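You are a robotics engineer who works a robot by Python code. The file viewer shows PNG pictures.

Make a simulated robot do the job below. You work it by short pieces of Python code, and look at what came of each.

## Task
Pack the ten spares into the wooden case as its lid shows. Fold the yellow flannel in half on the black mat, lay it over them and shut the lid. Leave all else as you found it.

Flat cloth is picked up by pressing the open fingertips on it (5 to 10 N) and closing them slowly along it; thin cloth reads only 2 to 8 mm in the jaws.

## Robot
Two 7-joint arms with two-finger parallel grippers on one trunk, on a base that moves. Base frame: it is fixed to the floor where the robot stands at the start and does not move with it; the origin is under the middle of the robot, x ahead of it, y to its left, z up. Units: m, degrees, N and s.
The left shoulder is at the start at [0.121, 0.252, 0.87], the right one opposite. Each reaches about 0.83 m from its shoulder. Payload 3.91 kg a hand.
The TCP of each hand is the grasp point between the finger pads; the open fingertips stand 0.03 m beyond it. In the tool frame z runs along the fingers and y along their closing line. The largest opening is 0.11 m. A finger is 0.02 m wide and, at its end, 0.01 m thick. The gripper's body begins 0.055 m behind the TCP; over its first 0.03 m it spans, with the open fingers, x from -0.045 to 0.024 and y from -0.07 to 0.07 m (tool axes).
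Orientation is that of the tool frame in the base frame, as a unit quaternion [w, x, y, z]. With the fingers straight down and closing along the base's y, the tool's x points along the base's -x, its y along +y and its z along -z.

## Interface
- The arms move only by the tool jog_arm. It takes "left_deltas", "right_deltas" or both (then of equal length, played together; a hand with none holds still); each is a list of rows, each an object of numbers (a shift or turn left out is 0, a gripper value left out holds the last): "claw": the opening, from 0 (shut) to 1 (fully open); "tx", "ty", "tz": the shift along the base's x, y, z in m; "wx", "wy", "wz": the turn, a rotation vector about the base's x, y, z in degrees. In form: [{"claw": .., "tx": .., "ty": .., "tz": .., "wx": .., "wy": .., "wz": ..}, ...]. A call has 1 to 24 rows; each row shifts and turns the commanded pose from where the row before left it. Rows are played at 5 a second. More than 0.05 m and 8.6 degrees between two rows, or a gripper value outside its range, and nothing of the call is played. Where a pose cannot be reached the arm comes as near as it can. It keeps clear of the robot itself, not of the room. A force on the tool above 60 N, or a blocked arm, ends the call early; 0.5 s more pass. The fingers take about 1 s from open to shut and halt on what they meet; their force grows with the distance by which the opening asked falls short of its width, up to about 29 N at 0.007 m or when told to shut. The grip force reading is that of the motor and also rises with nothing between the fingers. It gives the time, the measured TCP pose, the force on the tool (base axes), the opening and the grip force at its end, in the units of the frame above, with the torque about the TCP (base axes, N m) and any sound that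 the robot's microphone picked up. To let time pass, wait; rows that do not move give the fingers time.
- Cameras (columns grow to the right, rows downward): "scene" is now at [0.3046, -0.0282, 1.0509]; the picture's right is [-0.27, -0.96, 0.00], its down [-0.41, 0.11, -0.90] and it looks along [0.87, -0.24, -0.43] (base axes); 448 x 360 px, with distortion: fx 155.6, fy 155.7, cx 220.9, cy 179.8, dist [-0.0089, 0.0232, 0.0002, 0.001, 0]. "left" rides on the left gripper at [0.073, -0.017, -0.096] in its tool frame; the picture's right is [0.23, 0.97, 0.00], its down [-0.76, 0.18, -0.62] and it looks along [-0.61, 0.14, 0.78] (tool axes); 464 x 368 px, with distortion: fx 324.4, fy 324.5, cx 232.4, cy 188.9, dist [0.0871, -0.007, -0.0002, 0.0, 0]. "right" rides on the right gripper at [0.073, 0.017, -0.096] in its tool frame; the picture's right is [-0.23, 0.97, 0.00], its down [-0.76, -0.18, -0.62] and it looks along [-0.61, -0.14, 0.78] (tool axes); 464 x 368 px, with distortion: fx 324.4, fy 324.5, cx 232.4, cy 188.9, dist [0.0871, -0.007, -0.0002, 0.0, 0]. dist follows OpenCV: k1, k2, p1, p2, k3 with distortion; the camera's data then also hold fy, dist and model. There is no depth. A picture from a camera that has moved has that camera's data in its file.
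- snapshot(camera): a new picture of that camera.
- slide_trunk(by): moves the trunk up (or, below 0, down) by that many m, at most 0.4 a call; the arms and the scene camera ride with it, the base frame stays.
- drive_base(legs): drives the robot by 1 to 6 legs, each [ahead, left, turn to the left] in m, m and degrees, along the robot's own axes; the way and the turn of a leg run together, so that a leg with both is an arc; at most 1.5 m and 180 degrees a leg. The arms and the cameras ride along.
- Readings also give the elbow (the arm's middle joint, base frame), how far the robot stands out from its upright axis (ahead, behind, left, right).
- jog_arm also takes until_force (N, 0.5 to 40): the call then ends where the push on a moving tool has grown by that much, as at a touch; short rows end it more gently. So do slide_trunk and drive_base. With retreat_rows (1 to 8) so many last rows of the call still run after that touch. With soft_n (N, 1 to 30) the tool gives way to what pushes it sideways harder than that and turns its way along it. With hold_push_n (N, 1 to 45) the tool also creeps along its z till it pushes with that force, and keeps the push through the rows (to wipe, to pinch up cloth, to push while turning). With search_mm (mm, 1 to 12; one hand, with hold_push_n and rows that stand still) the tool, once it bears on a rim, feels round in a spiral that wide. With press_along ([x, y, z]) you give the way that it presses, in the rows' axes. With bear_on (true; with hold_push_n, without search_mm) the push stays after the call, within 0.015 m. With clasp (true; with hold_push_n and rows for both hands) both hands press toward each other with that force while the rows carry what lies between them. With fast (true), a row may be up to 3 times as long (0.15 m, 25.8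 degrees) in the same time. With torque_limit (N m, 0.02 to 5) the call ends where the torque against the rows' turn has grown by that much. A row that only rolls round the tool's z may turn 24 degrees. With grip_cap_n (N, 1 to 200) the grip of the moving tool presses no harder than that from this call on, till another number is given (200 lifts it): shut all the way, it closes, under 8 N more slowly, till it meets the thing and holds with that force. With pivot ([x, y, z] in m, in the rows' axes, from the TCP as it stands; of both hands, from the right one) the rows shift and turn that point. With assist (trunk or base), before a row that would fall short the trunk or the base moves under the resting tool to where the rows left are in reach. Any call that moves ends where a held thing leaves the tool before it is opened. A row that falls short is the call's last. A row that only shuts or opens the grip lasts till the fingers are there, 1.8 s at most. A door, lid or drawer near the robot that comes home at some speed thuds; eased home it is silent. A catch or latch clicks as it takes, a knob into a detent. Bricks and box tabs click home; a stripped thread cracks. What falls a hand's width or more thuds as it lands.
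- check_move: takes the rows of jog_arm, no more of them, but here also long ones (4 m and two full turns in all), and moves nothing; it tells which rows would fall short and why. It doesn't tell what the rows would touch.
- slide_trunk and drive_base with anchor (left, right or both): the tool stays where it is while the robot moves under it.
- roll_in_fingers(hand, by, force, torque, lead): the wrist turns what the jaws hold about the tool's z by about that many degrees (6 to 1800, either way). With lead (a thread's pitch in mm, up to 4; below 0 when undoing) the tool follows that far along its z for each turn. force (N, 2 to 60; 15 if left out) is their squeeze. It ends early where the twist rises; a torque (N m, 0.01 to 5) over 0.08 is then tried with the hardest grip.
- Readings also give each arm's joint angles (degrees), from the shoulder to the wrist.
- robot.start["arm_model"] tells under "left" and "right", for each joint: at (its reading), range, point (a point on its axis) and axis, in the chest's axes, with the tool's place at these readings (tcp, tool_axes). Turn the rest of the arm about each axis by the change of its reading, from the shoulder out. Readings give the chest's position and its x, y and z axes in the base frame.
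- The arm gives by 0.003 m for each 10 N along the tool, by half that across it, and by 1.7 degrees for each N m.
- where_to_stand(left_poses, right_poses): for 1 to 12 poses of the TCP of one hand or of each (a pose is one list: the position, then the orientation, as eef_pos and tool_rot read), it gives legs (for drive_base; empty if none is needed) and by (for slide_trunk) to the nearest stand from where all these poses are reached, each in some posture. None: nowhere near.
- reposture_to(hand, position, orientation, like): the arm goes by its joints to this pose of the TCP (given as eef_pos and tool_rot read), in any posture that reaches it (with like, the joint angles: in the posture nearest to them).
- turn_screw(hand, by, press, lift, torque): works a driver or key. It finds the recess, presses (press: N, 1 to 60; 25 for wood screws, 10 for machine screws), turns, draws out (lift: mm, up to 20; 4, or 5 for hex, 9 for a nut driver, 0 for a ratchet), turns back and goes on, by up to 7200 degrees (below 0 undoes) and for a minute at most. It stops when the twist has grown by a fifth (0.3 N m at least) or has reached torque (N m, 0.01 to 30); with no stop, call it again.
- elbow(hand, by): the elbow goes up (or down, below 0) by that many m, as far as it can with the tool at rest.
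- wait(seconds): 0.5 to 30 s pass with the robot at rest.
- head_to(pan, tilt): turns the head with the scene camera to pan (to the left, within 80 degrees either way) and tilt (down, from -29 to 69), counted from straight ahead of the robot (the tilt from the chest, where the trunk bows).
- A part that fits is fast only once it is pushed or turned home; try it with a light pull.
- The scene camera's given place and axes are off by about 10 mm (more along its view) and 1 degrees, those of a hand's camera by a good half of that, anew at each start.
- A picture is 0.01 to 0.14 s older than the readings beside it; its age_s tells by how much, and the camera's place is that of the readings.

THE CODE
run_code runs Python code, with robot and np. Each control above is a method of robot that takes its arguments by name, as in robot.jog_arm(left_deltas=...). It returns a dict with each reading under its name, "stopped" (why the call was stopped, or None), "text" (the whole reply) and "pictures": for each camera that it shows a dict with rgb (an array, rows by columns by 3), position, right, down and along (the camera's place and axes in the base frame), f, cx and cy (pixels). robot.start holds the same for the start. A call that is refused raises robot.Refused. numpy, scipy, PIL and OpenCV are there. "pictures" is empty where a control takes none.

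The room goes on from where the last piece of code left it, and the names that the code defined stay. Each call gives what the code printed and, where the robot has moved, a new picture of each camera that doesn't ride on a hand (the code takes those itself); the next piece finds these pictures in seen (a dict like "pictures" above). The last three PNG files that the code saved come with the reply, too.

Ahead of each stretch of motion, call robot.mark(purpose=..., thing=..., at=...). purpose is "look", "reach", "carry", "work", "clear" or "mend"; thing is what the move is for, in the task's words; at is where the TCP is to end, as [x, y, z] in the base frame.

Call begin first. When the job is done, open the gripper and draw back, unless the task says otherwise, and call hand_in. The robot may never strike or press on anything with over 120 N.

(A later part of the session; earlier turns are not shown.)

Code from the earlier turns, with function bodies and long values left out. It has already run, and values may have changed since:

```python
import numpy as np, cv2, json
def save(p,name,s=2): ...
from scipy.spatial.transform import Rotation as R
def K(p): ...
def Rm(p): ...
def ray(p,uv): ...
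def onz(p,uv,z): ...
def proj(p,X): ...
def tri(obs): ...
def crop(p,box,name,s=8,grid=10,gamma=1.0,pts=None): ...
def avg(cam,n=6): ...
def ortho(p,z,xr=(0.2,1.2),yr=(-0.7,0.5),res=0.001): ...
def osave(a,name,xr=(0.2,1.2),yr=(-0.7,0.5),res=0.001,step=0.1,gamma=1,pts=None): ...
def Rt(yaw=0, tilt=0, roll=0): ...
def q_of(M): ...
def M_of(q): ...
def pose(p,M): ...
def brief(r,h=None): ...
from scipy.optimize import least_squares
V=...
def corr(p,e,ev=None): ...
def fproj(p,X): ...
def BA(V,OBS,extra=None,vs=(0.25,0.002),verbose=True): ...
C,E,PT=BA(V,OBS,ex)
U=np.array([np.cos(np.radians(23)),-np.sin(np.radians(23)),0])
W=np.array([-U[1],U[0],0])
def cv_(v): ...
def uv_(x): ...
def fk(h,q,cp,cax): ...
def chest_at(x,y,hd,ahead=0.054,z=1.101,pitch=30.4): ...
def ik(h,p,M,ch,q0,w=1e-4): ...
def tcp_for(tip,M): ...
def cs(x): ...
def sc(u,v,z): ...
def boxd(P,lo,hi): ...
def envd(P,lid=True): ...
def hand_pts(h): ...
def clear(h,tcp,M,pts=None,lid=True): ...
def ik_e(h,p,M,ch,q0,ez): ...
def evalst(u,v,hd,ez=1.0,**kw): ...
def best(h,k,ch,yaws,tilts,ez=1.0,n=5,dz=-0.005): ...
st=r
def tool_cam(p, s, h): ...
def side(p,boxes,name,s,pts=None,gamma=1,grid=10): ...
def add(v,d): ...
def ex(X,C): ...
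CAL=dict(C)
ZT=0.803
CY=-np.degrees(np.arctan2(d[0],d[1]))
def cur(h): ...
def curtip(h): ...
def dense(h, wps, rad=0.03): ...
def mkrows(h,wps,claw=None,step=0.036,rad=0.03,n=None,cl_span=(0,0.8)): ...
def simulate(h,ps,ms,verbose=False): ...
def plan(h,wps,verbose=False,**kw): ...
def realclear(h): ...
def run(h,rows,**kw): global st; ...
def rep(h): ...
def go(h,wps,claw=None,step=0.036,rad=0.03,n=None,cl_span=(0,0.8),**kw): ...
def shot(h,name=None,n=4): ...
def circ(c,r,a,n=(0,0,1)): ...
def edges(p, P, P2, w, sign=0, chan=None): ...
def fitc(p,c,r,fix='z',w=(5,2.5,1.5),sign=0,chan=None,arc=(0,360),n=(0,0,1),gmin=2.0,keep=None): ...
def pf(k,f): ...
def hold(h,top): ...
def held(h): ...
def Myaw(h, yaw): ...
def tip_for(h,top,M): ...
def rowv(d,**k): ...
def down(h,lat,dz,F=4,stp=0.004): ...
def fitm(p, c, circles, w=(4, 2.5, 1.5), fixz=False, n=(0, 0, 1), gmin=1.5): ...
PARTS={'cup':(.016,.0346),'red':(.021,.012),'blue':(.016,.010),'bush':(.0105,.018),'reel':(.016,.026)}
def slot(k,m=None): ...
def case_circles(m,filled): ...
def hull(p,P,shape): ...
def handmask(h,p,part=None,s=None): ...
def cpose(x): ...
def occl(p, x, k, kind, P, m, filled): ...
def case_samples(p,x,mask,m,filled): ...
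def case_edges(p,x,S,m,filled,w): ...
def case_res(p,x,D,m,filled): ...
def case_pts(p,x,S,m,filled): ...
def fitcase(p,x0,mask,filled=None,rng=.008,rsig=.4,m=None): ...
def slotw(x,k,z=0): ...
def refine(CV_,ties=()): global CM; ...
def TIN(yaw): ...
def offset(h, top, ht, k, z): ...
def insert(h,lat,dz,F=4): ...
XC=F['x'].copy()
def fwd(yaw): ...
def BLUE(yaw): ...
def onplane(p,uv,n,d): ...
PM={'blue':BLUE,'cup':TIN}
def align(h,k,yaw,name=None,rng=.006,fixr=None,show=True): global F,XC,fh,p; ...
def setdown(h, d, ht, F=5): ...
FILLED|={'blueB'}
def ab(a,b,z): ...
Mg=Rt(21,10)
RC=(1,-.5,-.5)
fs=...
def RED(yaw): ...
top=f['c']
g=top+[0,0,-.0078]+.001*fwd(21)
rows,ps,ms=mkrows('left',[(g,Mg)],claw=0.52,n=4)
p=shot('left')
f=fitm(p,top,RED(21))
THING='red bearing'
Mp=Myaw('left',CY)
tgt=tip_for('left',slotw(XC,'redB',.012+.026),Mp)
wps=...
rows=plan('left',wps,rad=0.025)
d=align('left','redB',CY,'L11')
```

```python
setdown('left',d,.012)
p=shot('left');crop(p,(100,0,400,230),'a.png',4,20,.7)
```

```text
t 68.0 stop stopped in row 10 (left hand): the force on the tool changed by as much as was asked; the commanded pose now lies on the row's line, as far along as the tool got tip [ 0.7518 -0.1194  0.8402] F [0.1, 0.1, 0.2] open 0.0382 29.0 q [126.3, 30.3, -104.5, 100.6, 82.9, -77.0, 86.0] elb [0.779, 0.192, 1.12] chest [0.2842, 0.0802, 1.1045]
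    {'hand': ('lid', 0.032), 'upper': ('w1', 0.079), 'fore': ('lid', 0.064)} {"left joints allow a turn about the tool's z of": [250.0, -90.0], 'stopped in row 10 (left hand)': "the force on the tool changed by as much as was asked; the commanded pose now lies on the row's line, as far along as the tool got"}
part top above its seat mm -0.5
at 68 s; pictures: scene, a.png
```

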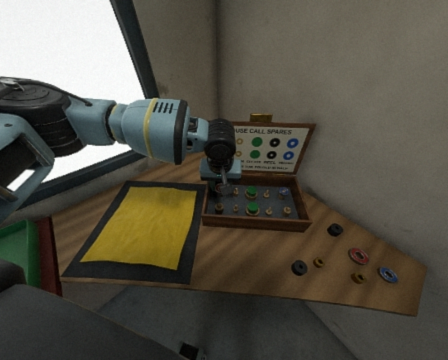

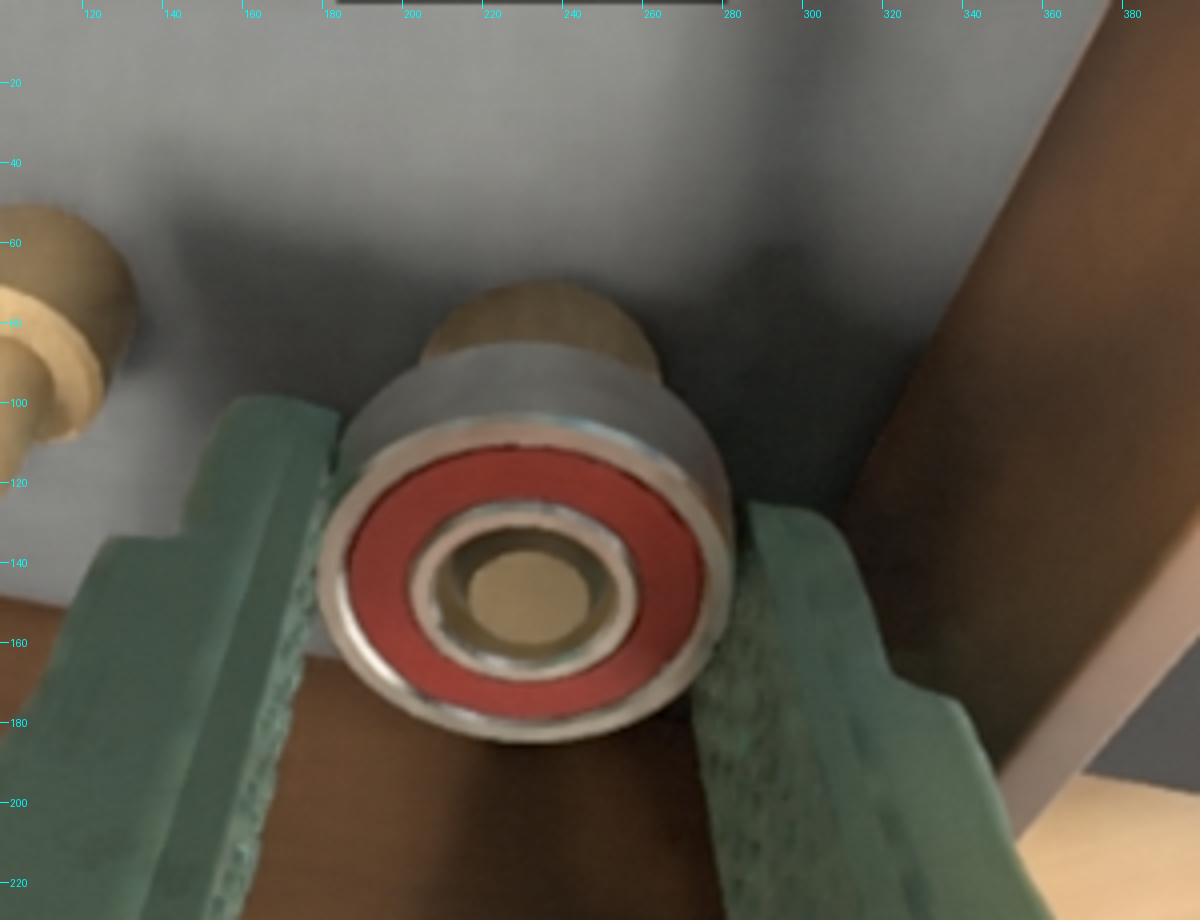

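```python
FILLED|={'redB'}
for k in('flNR','flNL','flFR','flFL'):print(k,PT[k],cs(PT[k]))
TG={'right':[('reelA',PT['reelA'],-30,8),('bushB',PT['bushB'],-30,8),('blueA',PT['blueA'],-50,5),('redA',PT['redA'],-50,5),('reelB',PT['reelB'],-50,12),('sReelB',slotw(XC,'reelB'),-24,12),('sBushB',slotw(XC,'bushB'),-24,12),('sRedF',slotw(XC,'redF'),-24,5),('sBlueF',slotw(XC,'blueF'),-40,5),
 ('FR',sc(.118,.212,.004),-24,15),('NR',sc(-.115,.215,.01),-24,35),('mid',sc(-.06,.215,.004),-24,10),('caseR',sc(.087,-.105,.05),-24,12),('tab',sc(.205,0,.25),-24,45)],
 'left':[('FL',sc(.115,.42,.004),-10,15),('NL',sc(-.115,.425,.01),-24,35),('mid',sc(-.06,.425,.004),-24,10),('caseL',sc(.087,.105,.05),-24,12),('tab',sc(.205,0,.25),-24,45)]}
def evalst(u,v,hd,ez=1.02,**kw):
    b=u*U+v*W;ch=chest_at(b[0],b[1],hd,**kw);print('stand',b,hd)
    for h in TG:
        for k,X,yaw,tl in TG[h]:
            M=Rt(yaw,tl);p=tcp_for(X,M);q,e,pts=ik_e(h,p,M,ch,np.array([85,35,-65,100,60,-80,30.]),ez+(0.06 if h=='left' else 0))
            print(h[0],k,q.round(0),round(e,3),'elb',pts[3].round(2),round(np.linalg.norm(pts[5]-pts[1]),2),list(clear(h,p,M,pts).values()))
evalst(0.13,0.25,-24)
```

```text
flNR [0.5687 0.0685 0.8098] [[-0.1246  0.1966  0.0068]]
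flNL [0.6731 0.2947 0.8136] [[-0.1231  0.4457  0.0106]]
flFR [ 0.798  -0.0412  0.8099] [[0.1295 0.1915 0.0069]]
flFL [0.8989 0.1852 0.8144] [[0.1278 0.4393 0.0114]]
stand [0.2173 0.1793 0.    ] -24
r reelA [ 93.  63. -70. 137.  71. -94.  76.] 0.0 elb [ 0.21 -0.41  1.02] 0.29 [('case', 0.08), ('w2', 0.079), ('w2', 0.079)]
r bushB [ 34.  78.  -8. 132.  72. -89.  49.] 0.0 elb [ 0.08 -0.39  1.02] 0.32 [('case', 0.085), ('w2', 0.139), ('w2', 0.124)]
r blueA [ 25.  78.   2. 120.  74. -90.  54.] 0.0 elb [ 0.07 -0.39  1.02] 0.37 [('w2', 0.035), ('w2', 0.146), ('w2', 0.057)]
r redA [ 65.  75. -38. 117.  74. -91.  62.] 0.0 elb [ 0.12 -0.4   1.02] 0.38 [('w2', 0.041), ('w2', 0.114), ('w2', 0.062)]
r reelB [ 87.  67. -58. 112.  68. -90.  67.] 0.0 elb [ 0.18 -0.41  1.02] 0.41 [('w2', 0.028), ('w2', 0.087), ('w2', 0.064)]
r sReelB [104.  36. -70.  90.  67. -92.  50.] 0.0 elb [ 0.36 -0.35  1.02] 0.49 [('lid', 0.036), ('w2', 0.076), ('lid', 0.071)]
r sBushB [106.  22. -73.  85.  65. -93.  58.] 0.0 elb [ 0.42 -0.3   1.02] 0.51 [('lid', 0.037), ('w2', 0.104), ('lid', 0.072)]
r sRedF [106.  18. -75.  90.  72. -98.  68.] 0.0 elb [ 0.44 -0.28  1.02] 0.49 [('case', 0.067), ('case', 0.106), ('case', 0.106)]
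r sBlueF [101.  46. -68. 101.  74. -98.  66.] 0.0 elb [ 0.31 -0.38  1.02] 0.46 [('case', 0.067), ('w2', 0.067), ('w2', 0.067)]
r FR [107.  -2. -82.  64.  61. -85.  65.] 0.0 elb [ 0.49 -0.17  1.02] 0.57 [('case', 0.019), ('case', 0.102), ('case', 0.089)]
r NR [ 109.   -2. -101.  120.   45. -105.  120.] 0.0 elb [ 0.49 -0.17  1.02] 0.37 [('tab', 0.059), ('case', 0.102), ('case', 0.102)]
r mid [108.   5. -90. 101.  68. -93.  96.] 0.0 elb [ 0.48 -0.21  1.02] 0.45 [('case', 0.046), ('case', 0.1), ('case', 0.1)]
r caseR [101.  46. -68. 100.  69. -92.  49.] 0.0 elb [ 0.31 -0.38  1.02] 0.46 [('w2', 0.044), ('w2', 0.067), ('w2', 0.067)]
r tab [104.  20. -43.  91.  33. -99.  41.] 0.0 elb [ 0.43 -0.29  1.02] 0.49 [('w2', 0.073), ('w2', 0.107), ('w2', 0.107)]
l FL [ 119.   43. -100.   93.   75.  -72.   67.] 0.0 elb [0.71 0.46 1.08] 0.49 [('w1', 0.018), ('w1', 0.049), ('w1', 0.049)]
l NL [ 106.   72. -100.  144.   40.  -72.   81.] 0.045 elb [0.62 0.61 1.05] 0.26 [('shelf', -0.018), ('w1', 0.075), ('shelf', 0.069)]
l mid [ 119.   63. -102.  129.   72.  -77.   69.] 0.0 elb [0.66 0.57 1.08] 0.33 [('shelf', 0.026), ('w1', 0.055), ('w1', 0.055)]
l caseL [119.   1. -92.  73.  77. -84.  72.] 0.0 elb [0.68 0.22 1.08] 0.55 [('case', 0.067), ('shelf', 0.145), ('lid', 0.104)]
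l tab [134. -23. -89.  36.  62. -74.  62.] 0.004 elb [0.58 0.12 1.16] 0.63 [('w2', 0.073), ('shelf', 0.184), ('ltab', 0.156)]
at 68 s; pictures: none, as the robot has not moved
```

```python
TG['left']=[('FL',sc(.115,.42,.004),-10,15),('NL',sc(-.115,.425,.01),-24,35),('NL',sc(-.115,.425,.01),-24,20),('mid',sc(-.06,.425,.004),-24,10),('caseL',sc(.087,.105,.05),-24,12),('caseLup',sc(.087,.105,.14),-24,12)]
evalst(0.10,0.235,-17)
```

```text
stand [0.1839 0.1772 0.    ] -17
r reelA [ 86.  69. -62. 137.  71. -94.  77.] 0.0 elb [ 0.21 -0.41  1.02] 0.29 [('case', 0.08), ('w2', 0.074), ('w2', 0.074)]
r bushB [ 170.   98. -147.  133.   74.  -83.   51.] 0.0 elb [ 0.08 -0.4   1.05] 0.31 [('case', 0.085), ('w2', 0.127), ('w2', 0.124)]
r blueA [ 170.  102. -145.  120.   75.  -87.   56.] 0.0 elb [ 0.07 -0.4   1.04] 0.37 [('w2', 0.035), ('w2', 0.138), ('w2', 0.057)]
r redA [ 38.  78. -11. 118.  74. -91.  63.] 0.0 elb [ 0.12 -0.41  1.02] 0.38 [('w2', 0.041), ('w2', 0.109), ('w2', 0.062)]
r reelB [ 75.  72. -46. 113.  68. -90.  68.] 0.0 elb [ 0.18 -0.41  1.02] 0.4 [('w2', 0.028), ('w2', 0.083), ('w2', 0.064)]
r sReelB [102.  42. -68.  90.  67. -92.  50.] 0.0 elb [ 0.36 -0.35  1.02] 0.49 [('lid', 0.036), ('w2', 0.073), ('lid', 0.071)]
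r sBushB [105.  29. -71.  84.  65. -93.  58.] 0.0 elb [ 0.42 -0.3   1.02] 0.51 [('lid', 0.037), ('w2', 0.102), ('lid', 0.072)]
r sRedF [106.  24. -73.  90.  72. -98.  69.] 0.0 elb [ 0.44 -0.28  1.02] 0.5 [('case', 0.067), ('case', 0.106), ('case', 0.105)]
r sBlueF [ 99.  52. -65. 101.  74. -98.  67.] 0.0 elb [ 0.31 -0.38  1.02] 0.45 [('case', 0.067), ('w2', 0.064), ('w2', 0.064)]
r FR [107.   4. -81.  63.  61. -85.  65.] 0.0 elb [ 0.49 -0.17  1.02] 0.58 [('case', 0.019), ('case', 0.102), ('case', 0.089)]
r NR [ 109.    4. -100.  119.   45. -105.  120.] 0.0 elb [ 0.49 -0.17  1.02] 0.38 [('tab', 0.059), ('case', 0.102), ('case', 0.102)]
r mid [108.  11. -88. 101.  68. -93.  96.] 0.0 elb [ 0.48 -0.21  1.02] 0.46 [('case', 0.046), ('case', 0.1), ('case', 0.1)]
r caseR [ 99.  52. -64. 100.  69. -92.  49.] 0.0 elb [ 0.31 -0.38  1.02] 0.46 [('w2', 0.044), ('w2', 0.064), ('w2', 0.064)]
r tab [103.  26. -41.  91.  33. -99.  41.] 0.0 elb [ 0.43 -0.3   1.02] 0.49 [('w2', 0.073), ('w2', 0.105), ('w2', 0.105)]
l FL [ 119.   29. -101.   74.   80.  -70.   56.] 0.0 elb [0.66 0.44 1.08] 0.55 [('w1', 0.018), ('w1', 0.106), ('w1', 0.066)]
l NL [ 121.   63. -115.  143.   34.  -70.   86.] 0.0 elb [0.58 0.62 1.08] 0.26 [('shelf', -0.018), ('w1', 0.118), ('shelf', 0.073)]
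l NL [ 119.   60. -104.  135.   59.  -73.   73.] 0.0 elb [0.59 0.61 1.08] 0.3 [('shelf', 0.017), ('w1', 0.112), ('shelf', 0.1)]
l mid [ 119.   51. -100.  116.   75.  -75.   60.] 0.0 elb [0.62 0.56 1.08] 0.39 [('shelf', 0.026), ('w1', 0.1), ('w1', 0.1)]
l caseL [119. -11. -92.  53.  79. -81.  58.] 0.0 elb [0.61 0.21 1.08] 0.6 [('case', 0.067), ('shelf', 0.142), ('lid', 0.104)]
l caseLup [116. -14. -66.  52.  61. -99.  53.] 0.0 elb [0.6  0.2  1.08] 0.6 [('lid', 0.083), ('shelf', 0.143), ('lid', 0.141)]
at 68 s; pictures: none, as the robot has not moved
```

```python
bA=0.11*U+0.235*W;hA=-18;chA=chest_at(bA[0],bA[1],hA)
bx,by,bh=st['robot x, y, heading'];Rz=lambda a:R.from_euler('z',a,degrees=True).as_matrix()
def before(X): return Rz(bh-hA)@(np.array(X)-bA)+np.array([bx,by,0])
wait_tip=sc(-0.02,0.37,0.19);wt=before(wait_tip);Mw=Rz(bh-hA)@Rt(-20,5);print(wt,cs(wt))
t0=curtip('left');z=cur('left')[1][:,2]
wpsL=[(t0-0.06*z,cur('left')[1]),(wt,Mw)]
rows=plan('left',wpsL,rad=0.04,claw=0.4,cl_span=(0.3,1))
# right arm: joint path to above the near reel
Mg=Rt(-30,8);pre=PT['reelA']-0.055*Mg[:,2]
for ez in(1.03,1.07):
    q1,e,pts=ik_e('right',tcp_for(pre,Mg),Mg,chA,np.array([85,55,-65,130,70,-95,70.]),ez);print(q1.round(0),e,pts[3])
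    q0=np.array(st['right_joint angles'])
    for s in np.linspace(0,1,9):
        t,A,pts=fk('right',q0+(q1-q0)*s,*chA);print('  ',t.round(2),A[:,2].round(2),pts[3].round(2),list(clear('right',t,A,pts).values()))
```

```text
[ 0.7552 -0.0636  0.993 ] [[0.0998 0.1535 0.19  ]]
rows 7 {'hand': ('lid', 0.032, 0), 'upper': ('w1', 0.059, 7), 'fore': ('w1', 0.059, 7), 'fing': ('lid', 0.046, 1)} [139.  40. -94. 103. 102. -92.  62.] [0.777 0.254 1.182]
every row is in reach
[  91.   67.  -55.  140.   80. -102.   80.] 9.657526300969079e-11 [ 0.225  -0.4142  1.03  ]
   [ 0.44 -0.23  1.27] [-0. -0. -1.] [ 0.15 -0.29  1.36] [('w2', 0.162), ('w2', 0.207), ('w2', 0.189)]
   [ 0.4  -0.3   1.23] [ 0.01 -0.01 -1.  ] [ 0.11 -0.32  1.32] [('w2', 0.112), ('w2', 0.192), ('w2', 0.138)]
   [ 0.38 -0.35  1.18] [-0.  0. -1.] [ 0.08 -0.35  1.27] [('w2', 0.081), ('w2', 0.176), ('w2', 0.099)]
   [ 0.36 -0.37  1.12] [-0.02  0.02 -1.  ] [ 0.07 -0.37  1.22] [('w2', 0.064), ('w2', 0.157), ('w2', 0.076)]
   [ 0.37 -0.37  1.05] [-0.04  0.04 -1.  ] [ 0.07 -0.39  1.17] [('w2', 0.062), ('w2', 0.137), ('w2', 0.07)]
   [ 0.38 -0.35  1.  ] [-0.04  0.04 -1.  ] [ 0.09 -0.41  1.12] [('w2', 0.074), ('w2', 0.117), ('w2', 0.083)]
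   [ 0.41 -0.32  0.95] [-0.02  0.01 -1.  ] [ 0.13 -0.42  1.08] [('w2', 0.1), ('w2', 0.097), ('w2', 0.097)]
   [ 0.43 -0.27  0.93] [ 0.03 -0.03 -1.  ] [ 0.17 -0.42  1.05] [('case', 0.129), ('w2', 0.079), ('w2', 0.079)]
   [ 0.46 -0.21  0.91] [ 0.12 -0.07 -0.99] [ 0.23 -0.41  1.03] [('case', 0.127), ('w2', 0.065), ('w2', 0.065)]
[109.  70. -75. 140.  82. -94.  81.] 1.314992612782466e-09 [ 0.2213 -0.4197  1.07  ]
   [ 0.44 -0.23  1.27] [-0. -0. -1.] [ 0.15 -0.29  1.36] [('w2', 0.162), ('w2', 0.207), ('w2', 0.189)]
   [ 0.4  -0.3   1.24] [ 0.03 -0.01 -1.  ] [ 0.1  -0.32  1.32] [('w2', 0.111), ('w2', 0.198), ('w2', 0.136)]
   [ 0.37 -0.35  1.18] [ 0.04  0.01 -1.  ] [ 0.07 -0.34  1.27] [('w2', 0.079), ('w2', 0.185), ('w2', 0.096)]
   [ 0.36 -0.38  1.12] [ 0.03  0.04 -1.  ] [ 0.05 -0.37  1.22] [('w2', 0.063), ('w2', 0.169), ('w2', 0.071)]
   [ 0.36 -0.38  1.05] [ 0.02  0.07 -1.  ] [ 0.06 -0.39  1.17] [('w2', 0.062), ('w2', 0.148), ('w2', 0.065)]
   [ 0.38 -0.35  0.99] [ 0.01  0.08 -1.  ] [ 0.08 -0.41  1.12] [('w2', 0.074), ('w2', 0.124), ('w2', 0.079)]
   [ 0.41 -0.31  0.95] [ 0.02  0.05 -1.  ] [ 0.12 -0.42  1.09] [('w2', 0.101), ('w2', 0.1), ('w2', 0.1)]
   [ 0.44 -0.26  0.93] [ 0.05 -0.   -1.  ] [ 0.17 -0.42  1.07] [('case', 0.131), ('w2', 0.078), ('w2', 0.078)]
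   [ 0.46 -0.21  0.91] [ 0.12 -0.07 -0.99] [ 0.22 -0.42  1.07] [('case', 0.127), ('w2', 0.061), ('w2', 0.061)]
at 68 s; pictures: scene
```

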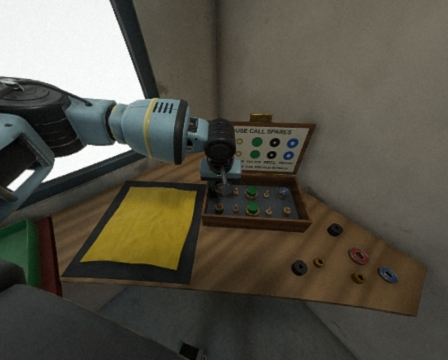

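```python
robot.mark(purpose='clear',thing='red bearing',at=list(tcp_for(wt,Mw)))
run('left',[{'claw':0.43}])
rows,ps,ms=mkrows('left',wpsL,rad=0.04)
run('left',rows)
L12=shot('left','L12');crop(L12,(0,0,464,368),'a.png',3,20,.8)
dd=Rz(-(bh+hA)/2)@(bA-np.array([bx,by,0]));print(dd)
robot.mark(purpose='reach',thing='the spares right of the case',at=list(tcp_for(pre,Mg)))
st=robot.drive_base(legs=[[float(dd[0]),float(dd[1]),float(hA-bh)]]);brief(st)
st=robot.head_to(pan=-6,tilt=46)
L13=shot('left','L13');crop(L13,(0,0,464,368),'b.png',3,20,.8)
R3=shot('right','R3');crop(R3,(0,0,464,368),'c.png',3,20,.8,fproj(R3,np.array(list(PT.values()))))
S4=shot('scene','S4')
```

```text
t 68.6 stop None tip [ 0.7523 -0.1185  0.8402] F [0.1, 0.1, -0.2] open 0.0472 0.0 q [126.3, 30.5, -104.5, 100.7, 82.8, -77.0, 85.6] elb [0.779, 0.1931, 1.1202] chest [0.2843, 0.0802, 1.1045]
    {'hand': ('lid', 0.032), 'upper': ('w1', 0.078), 'fore': ('lid', 0.063)} {'left_mean force': [-0.04, 0.18, -0.06], 'right_mean force': [-0.31, -0.21, 0.08], "left joints allow a turn about the tool's z of": [250.0, -90.0]}
t 70.3 stop None tip [ 0.7548 -0.0636  0.9929] F [-0.4, 0.4, -0.2] open 0.0472 0.0 q [139.1, 39.8, -94.3, 103.6, 101.5, -91.8, 61.7] elb [0.777, 0.254, 1.181] chest [0.2843, 0.0802, 1.104]
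    {'hand': ('lid', 0.073), 'upper': ('w1', 0.059), 'fore': ('w1', 0.059)} {"left joints allow a turn about the tool's z of": [230.0, -110.0]}
[-0.0714  0.0285  0.    ]
t 72.2 stopped None base [0.1919, 0.1752, -18.1] chest [0.2429, 0.1564, 1.104] 
  left [0.7317, 0.1846, 1.0229] [0.044, 0.174, 0.984, -0.008] F [-0.2, 0.4, 0.0] T [-0.05, -0.03, 0.0] open 0.0472 0.0 
    q [139.1, 39.8, -94.3, 103.6, 101.5, -91.8, 61.8] elb [0.6449, 0.4892, 1.1807]
  right [0.4325, -0.2286, 1.2778] [0.003, 0.162, 0.987, -0.001] F [-0.2, -0.1, 0.0] T [0.01, -0.03, 0.01] open 0.1102 0.1 
    q [28.3, 140.1, 37.2, 96.4, 146.2, -105.7, 33.8] elb [0.149, -0.2891, 1.3602]
at 73 s; pictures: scene, a.png, b.png, c.png
```

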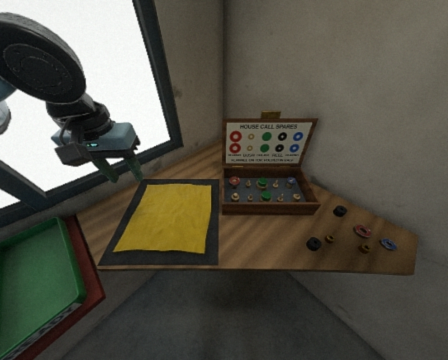

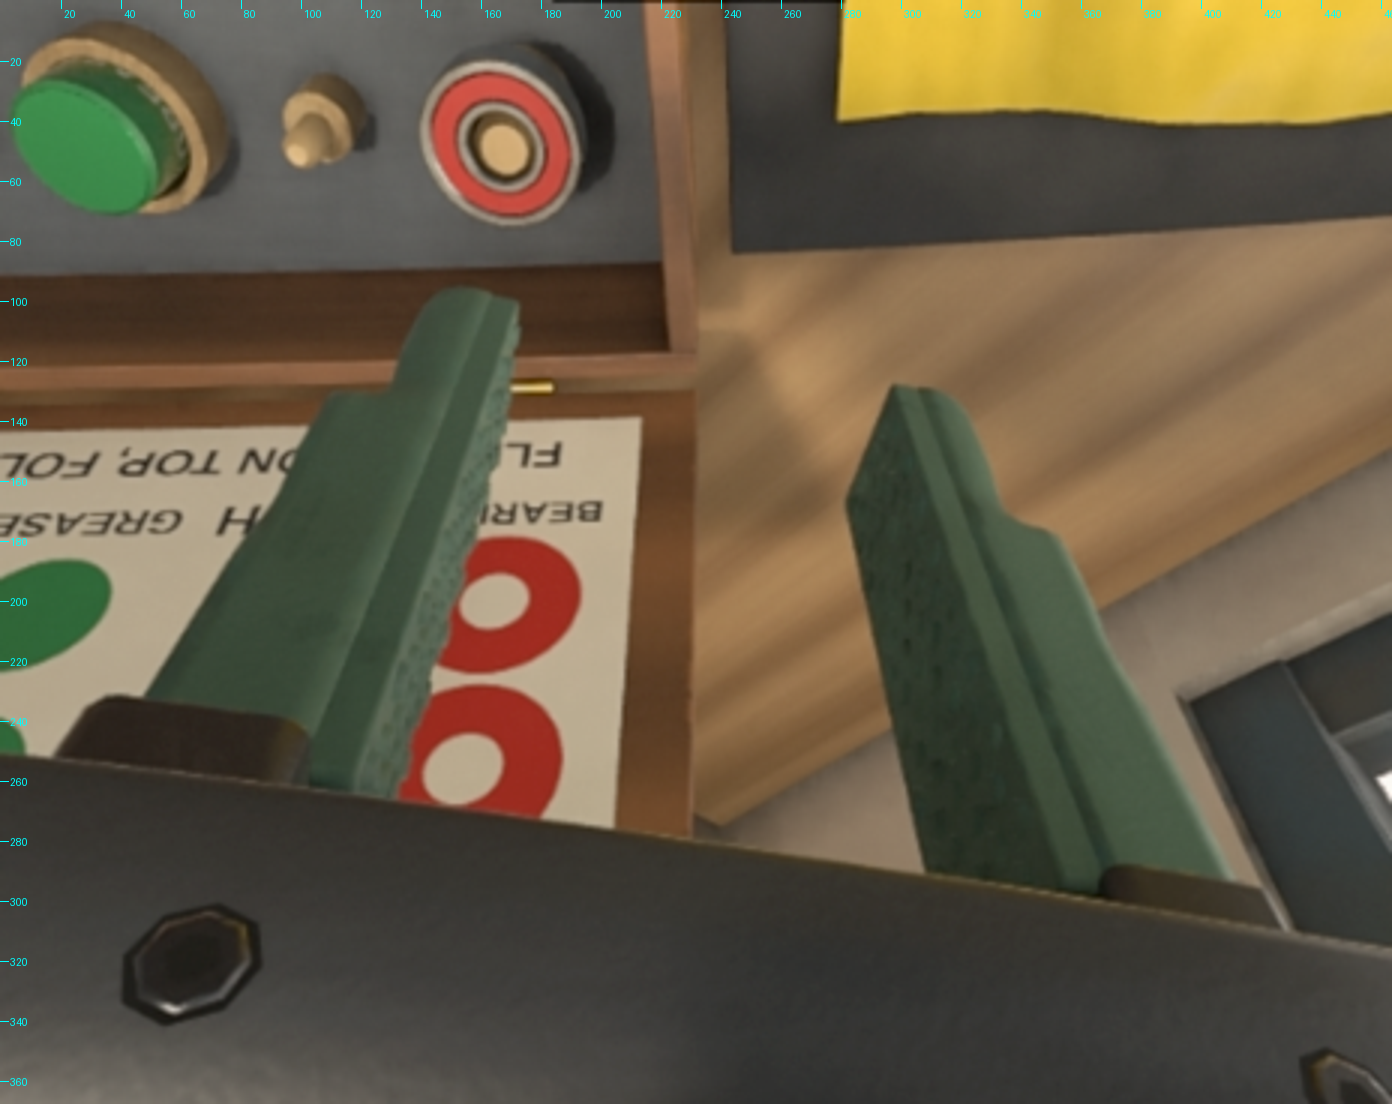

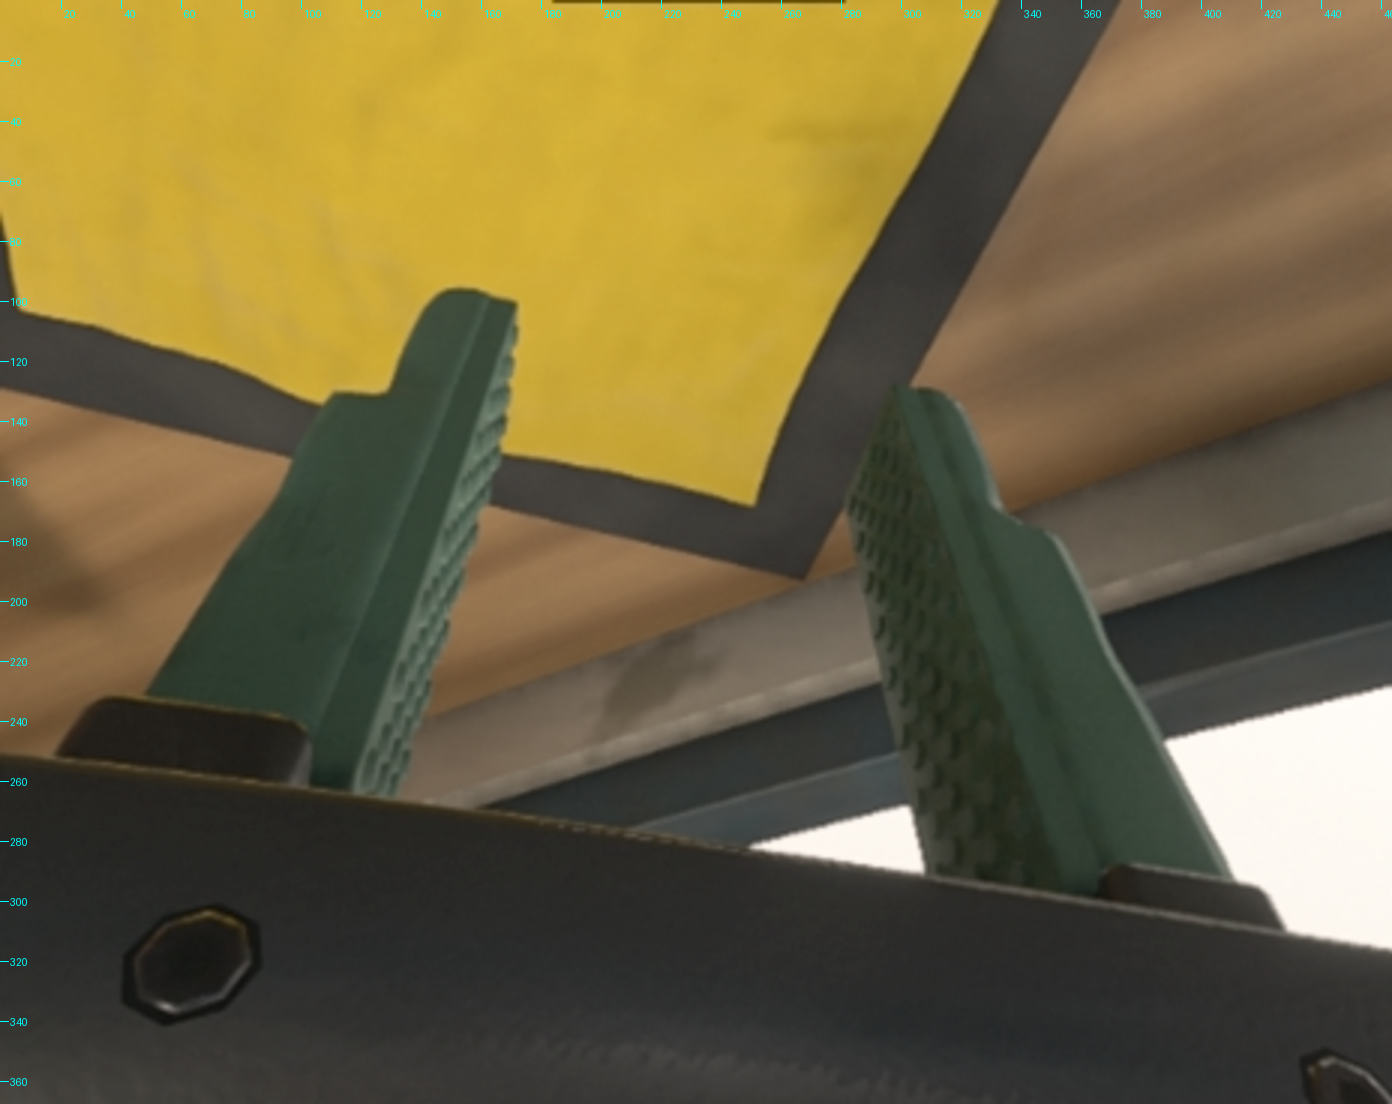

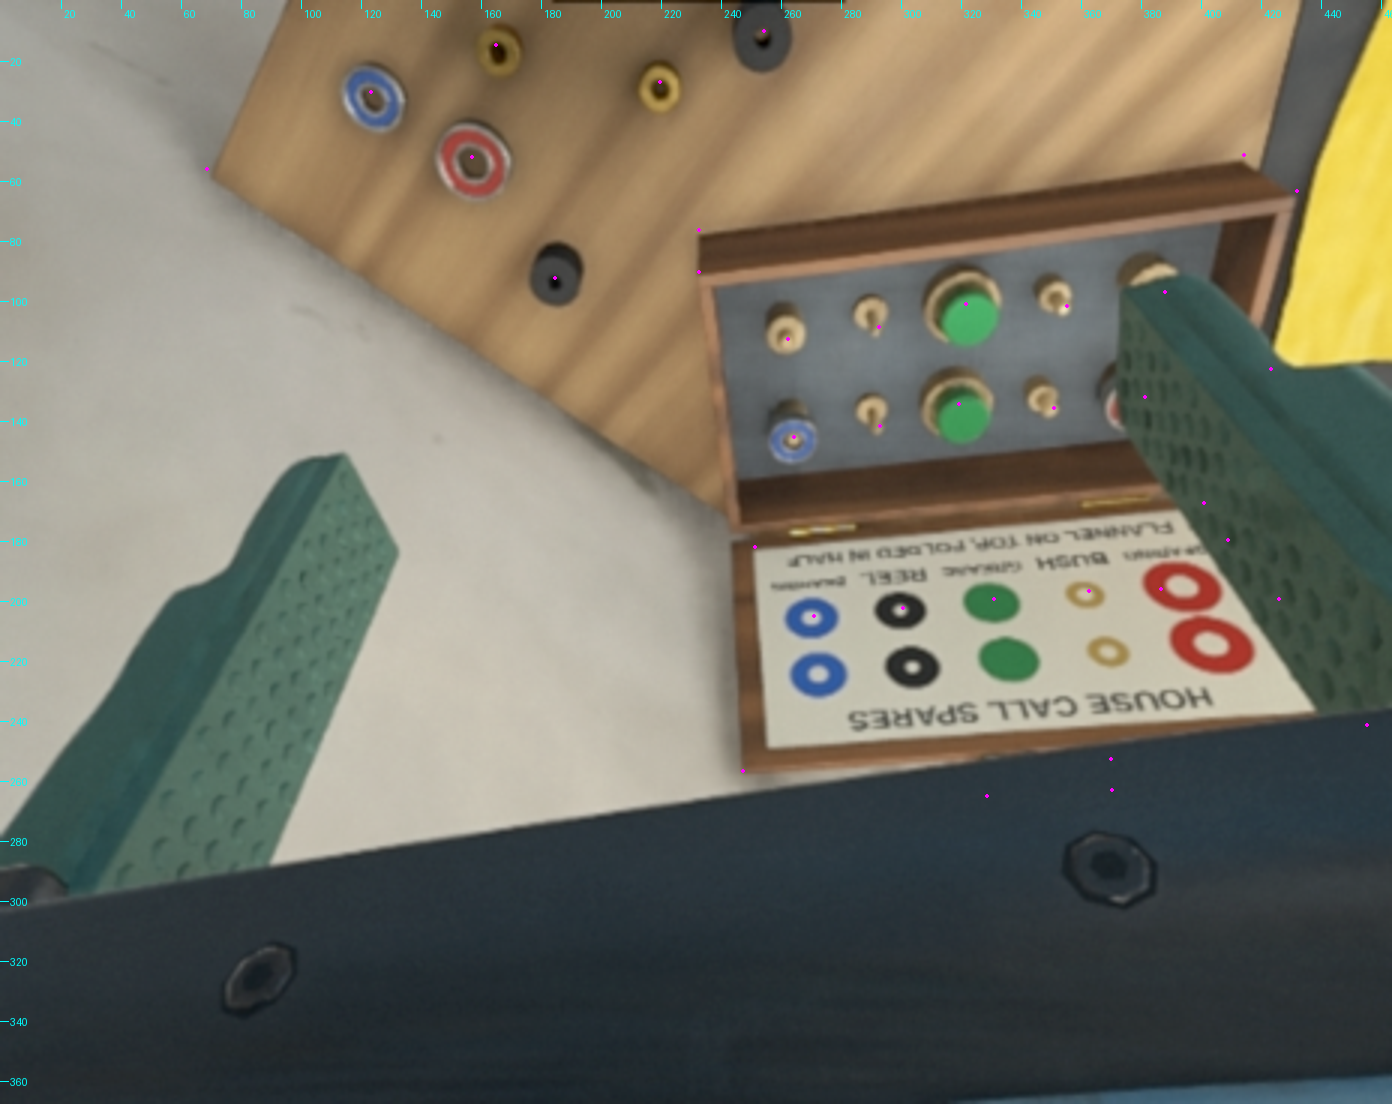

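```python
chs=(st['chest position'],st['chest axes'])
Mg=Rt(-32,7);pre=PT['reelA']-0.05*Mg[:,2]
q1,e,pts=ik_e('right',tcp_for(pre,Mg),Mg,chs,np.array([85,55,-65,130,70,-95,70.]),1.04);print(q1.round(0),e,pts[3])
THING='reel'
robot.mark(purpose='reach',thing='reel',at=list(tcp_for(pre,Mg)))
st=robot.reposture_to(hand='right',position=[float(a) for a in tcp_for(pre,Mg)],orientation=q_of(Mg),like=[float(a) for a in q1]);rep('right')
p=shot('right','R4');crop(p,(0,0,464,368),'a.png',3,20,.8,fproj(p,np.array(list(PT.values()))))
```

```text
[  94.   67.  -61.  139.   80. -100.   82.] 2.050147699791078e-10 [ 0.2253 -0.4152  1.04  ]
t 77.2 stop None tip [ 0.462  -0.2134  0.8762] F [-0.4, -0.4, -0.4] open 0.1102 0.1 q [92.3, 66.5, -58.9, 138.9, 79.9, -100.6, 81.4] elb [0.2258, -0.4138, 1.035] chest [0.2429, 0.1563, 1.1041]
    {'hand': ('case', 0.119), 'upper': ('w2', 0.065), 'fore': ('w2', 0.065)} {}
at 77 s; pictures: scene, a.png
```

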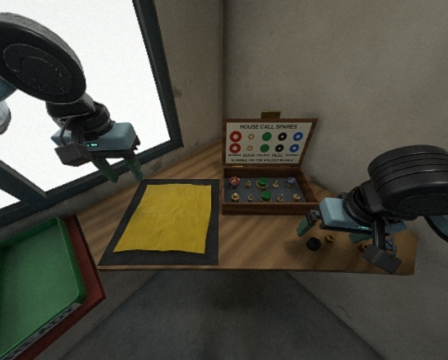

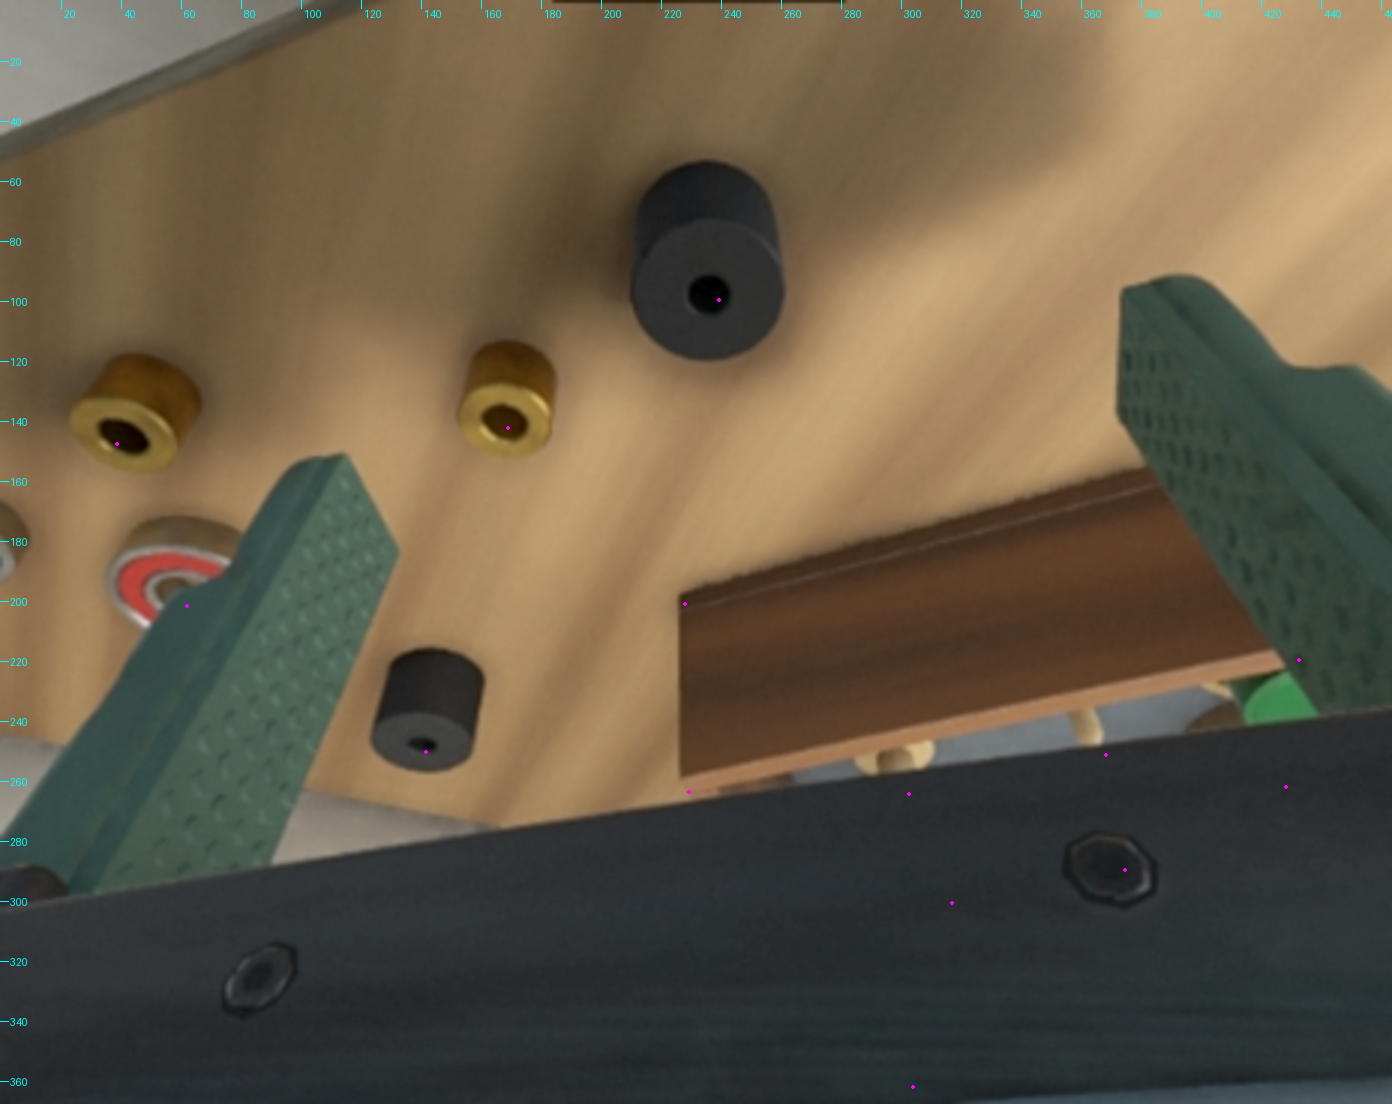

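```python
ob={'reelA':(236,97.6),'bushA':(167.7,140.5),'bushB':(41,145),'reelB':(140.3,247.5),'cFRb':(225.8,197.7),'cFRt':(226.4,258.8)}
X=np.array([PT[k] for k in ob]);uv=np.array(list(ob.values()))
s=least_squares(lambda e:np.r_[((fproj(p,(X-p['position'])@R.from_rotvec(e[3:]).as_matrix().T+p['position']+e[:3]))-uv).ravel(),e[3:]/np.radians(.5)],np.zeros(6),x_scale=.01);print(s.x[:3],np.degrees(s.x[3:]),s.fun.round(1))
zt=ZT+s.x[2];print(zt)
c=onz(p,ob['reelA'],zt+.026)
f1=fitc(p,c,.015,arc=(-140,100),w=(3,2,1.5));f2=fitc(p,c,.004,w=(2,1.5));pf('reel out',f1);pf('hole',f2)
f3=fitc(p,f1['c']-[0,0,.026],f1['r'],arc=(80,220),w=(4,2,1.5),fix='zr');pf('bottom',f3)
c=onz(p,ob['bushA'],zt+.018)
g1=fitc(p,c,.010,w=(3,2,1.5));g2=fitc(p,c,.005,w=(2,1.5));pf('bush out',g1);pf('hole',g2)
g3=fitc(p,g1['c']-[0,0,.018],g1['r'],arc=(70,200),w=(4,2,1.5),fix='zr');pf('bottom',g3)
crop(p,(140,40,280,165),'a.png',8,10,.6,np.concatenate([a['pts'] for a in(f1,f2,f3,g1,g2,g3)]))
```

```text
[ 0.0003 -0.0021 -0.0061] [-0.194  -0.1272 -0.1303] [-0.2  0.4  0.1 -0.5 -0.5  0.1  0.6 -0.6 -0.1  0.5  0.3 -0.  -0.4 -0.3 -0.3]
0.7969210284414129
reel out [ 0.4668 -0.2191  0.8229] d=0.0294 n 63 res 0.11 [235.5  97.7]
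hole [ 0.467  -0.219   0.8229] d=0.0081 n 71 res 0.10 [235.9  97.8]
bottom [ 0.4672 -0.2193  0.7969] d=0.0294 n 72 res 0.10 [234.5  77. ]
bush out [ 0.4609 -0.2752  0.8149] d=0.0202 n 61 res 0.18 [168.5 140.5]
hole [ 0.4606 -0.2753  0.8149] d=0.0098 n 67 res 0.30 [168.  140.3]
bottom [ 0.4607 -0.2759  0.7969] d=0.0202 n 72 res 0.07 [170.5 125.5]
at 77 s; pictures: a.png
```

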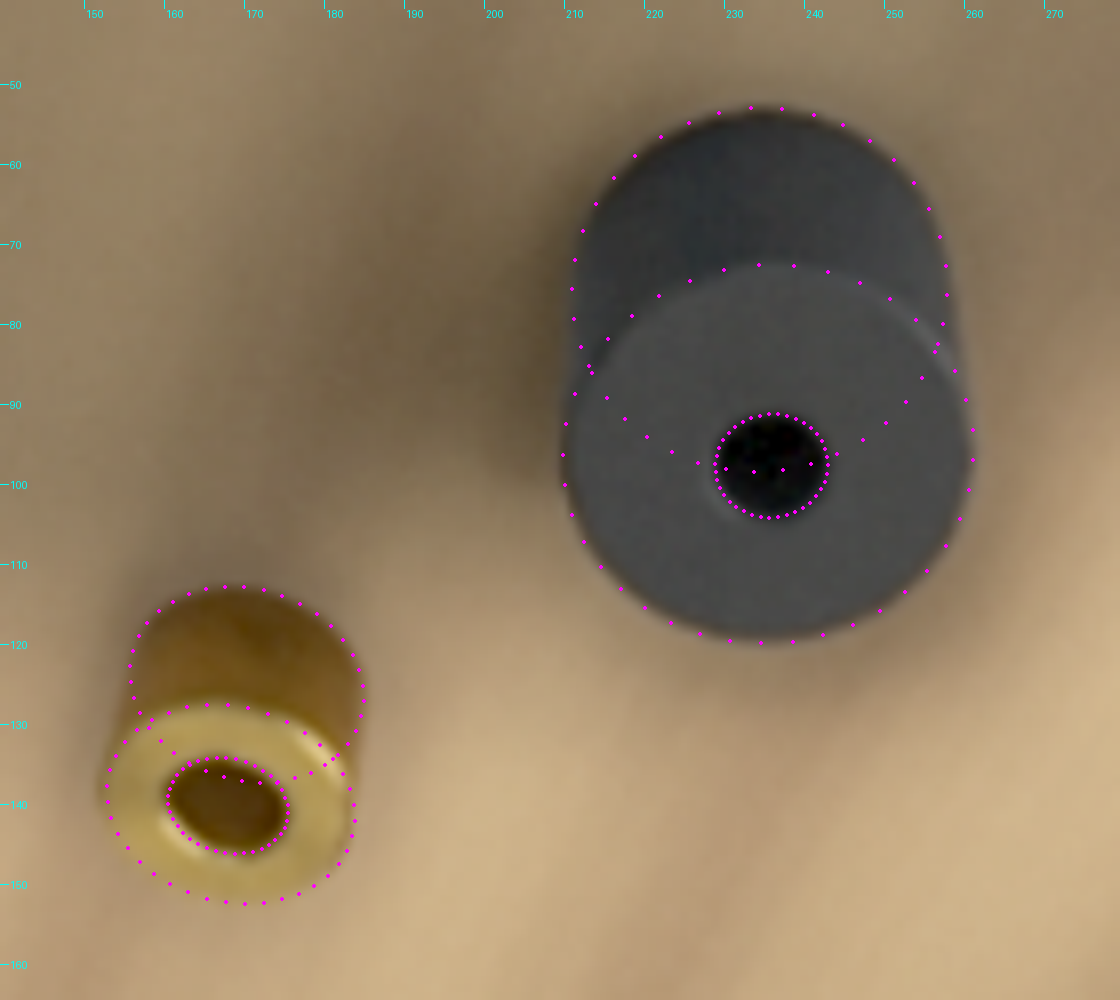

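```python
PARTS['reel']=(.015,.026);PARTS['bush']=(.010,.018)
def REEL(yaw): return [((0,0,0),.0040,(0,360),1),((0,0,0),.0148,(yaw+120,yaw+240)),((0,0,0),.0148,(yaw-50,yaw+50)),((0,0,-.026),.0148,(yaw+125,yaw+235))]
def BUSH(yaw): return [((0,0,0),.0049,(0,360),1),((0,0,0),.0100,(yaw+110,yaw+250)),((0,0,0),.0100,(yaw-50,yaw+50)),((0,0,-.018),.0100,(yaw+125,yaw+235))]
PM['reel']=REEL;PM['bush']=BUSH
f=fitm(p,f2['c'],REEL(-32));pf('reel',f);top=f['c']
g=top+[0,0,-.014]+.001*fwd(-32)
rows,ps,ms=mkrows('right',[(g,Mg)],claw=0.41,n=5,cl_span=(0,0.55))
robot.mark(purpose='reach',thing='reel',at=list(ps[-1]))
rows[0]['claw']=0.75;rows[1]['claw']=0.5
for r_ in rows:print(r_)
```

```text
reel [ 0.468  -0.2199  0.8206] d=0.0080 n 100 res 0.11 [236.   97.9]
{'tx': 0.001, 'ty': -0.00101, 'tz': -0.0101, 'wx': 0.00058, 'wy': -0.01251, 'wz': -0.01996, 'claw': 0.75}
{'tx': 0.0019, 'ty': -0.00192, 'tz': -0.01918, 'wx': 0.00109, 'wy': -0.02377, 'wz': -0.03793, 'claw': 0.5}
{'tx': 0.0019, 'ty': -0.00192, 'tz': -0.01918, 'wx': 0.00109, 'wy': -0.02377, 'wz': -0.03793, 'claw': 0.4099999999999999}
{'tx': 0.0014, 'ty': -0.00142, 'tz': -0.01414, 'wx': 0.00081, 'wy': -0.01752, 'wz': -0.02795, 'claw': 0.4099999999999999}
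{'tx': 0.0007, 'ty': -0.00071, 'tz': -0.00707, 'wx': 0.0004, 'wy': -0.00876, 'wz': -0.01397, 'claw': 0.4099999999999999}
at 77 s; pictures: none, as the robot has not moved
```

```python
g=(top+f2['c'])/2+[0,0,-.014]+.001*fwd(-32)
rows,ps,ms=mkrows('right',[(g,Mg)],n=7)
for r_ in rows:r_['claw']=0.41
run('right',rows+[{'claw':0.0}])
p=shot('right');f=fitm(p,top,REEL(-32));pf('held',f)
print(tri([(p,f['uv']),(corr(V['R4'][1],CAL['right']),(236,97.9))]))
crop(p,(130,40,340,220),'a.png',5,20,.6,f['pts'])
```

```text
t 79.6 stop None tip [ 0.4683 -0.2204  0.8079] F [-0.4, 0.1, -0.3] open 0.0284 28.8 q [83.5, 66.7, -63.6, 135.6, 68.0, -92.9, 78.7] elb [0.215, -0.41, 1.011] chest [0.2429, 0.1563, 1.1041]
    {'hand': ('case', 0.063), 'upper': ('w2', 0.072), 'fore': ('w2', 0.072)} {"right joints allow a turn about the tool's z of": [90.0, -250.0]}
held [ 0.4675 -0.2206  0.8199] d=0.0080 n 76 res 0.29 [240.5 160.7]
(array([ 0.4686, -0.2209,  0.8187]), [array([ 1.1, -0.1]), array([-0.8,  0. ])])
at 80 s; pictures: scene, a.png
```

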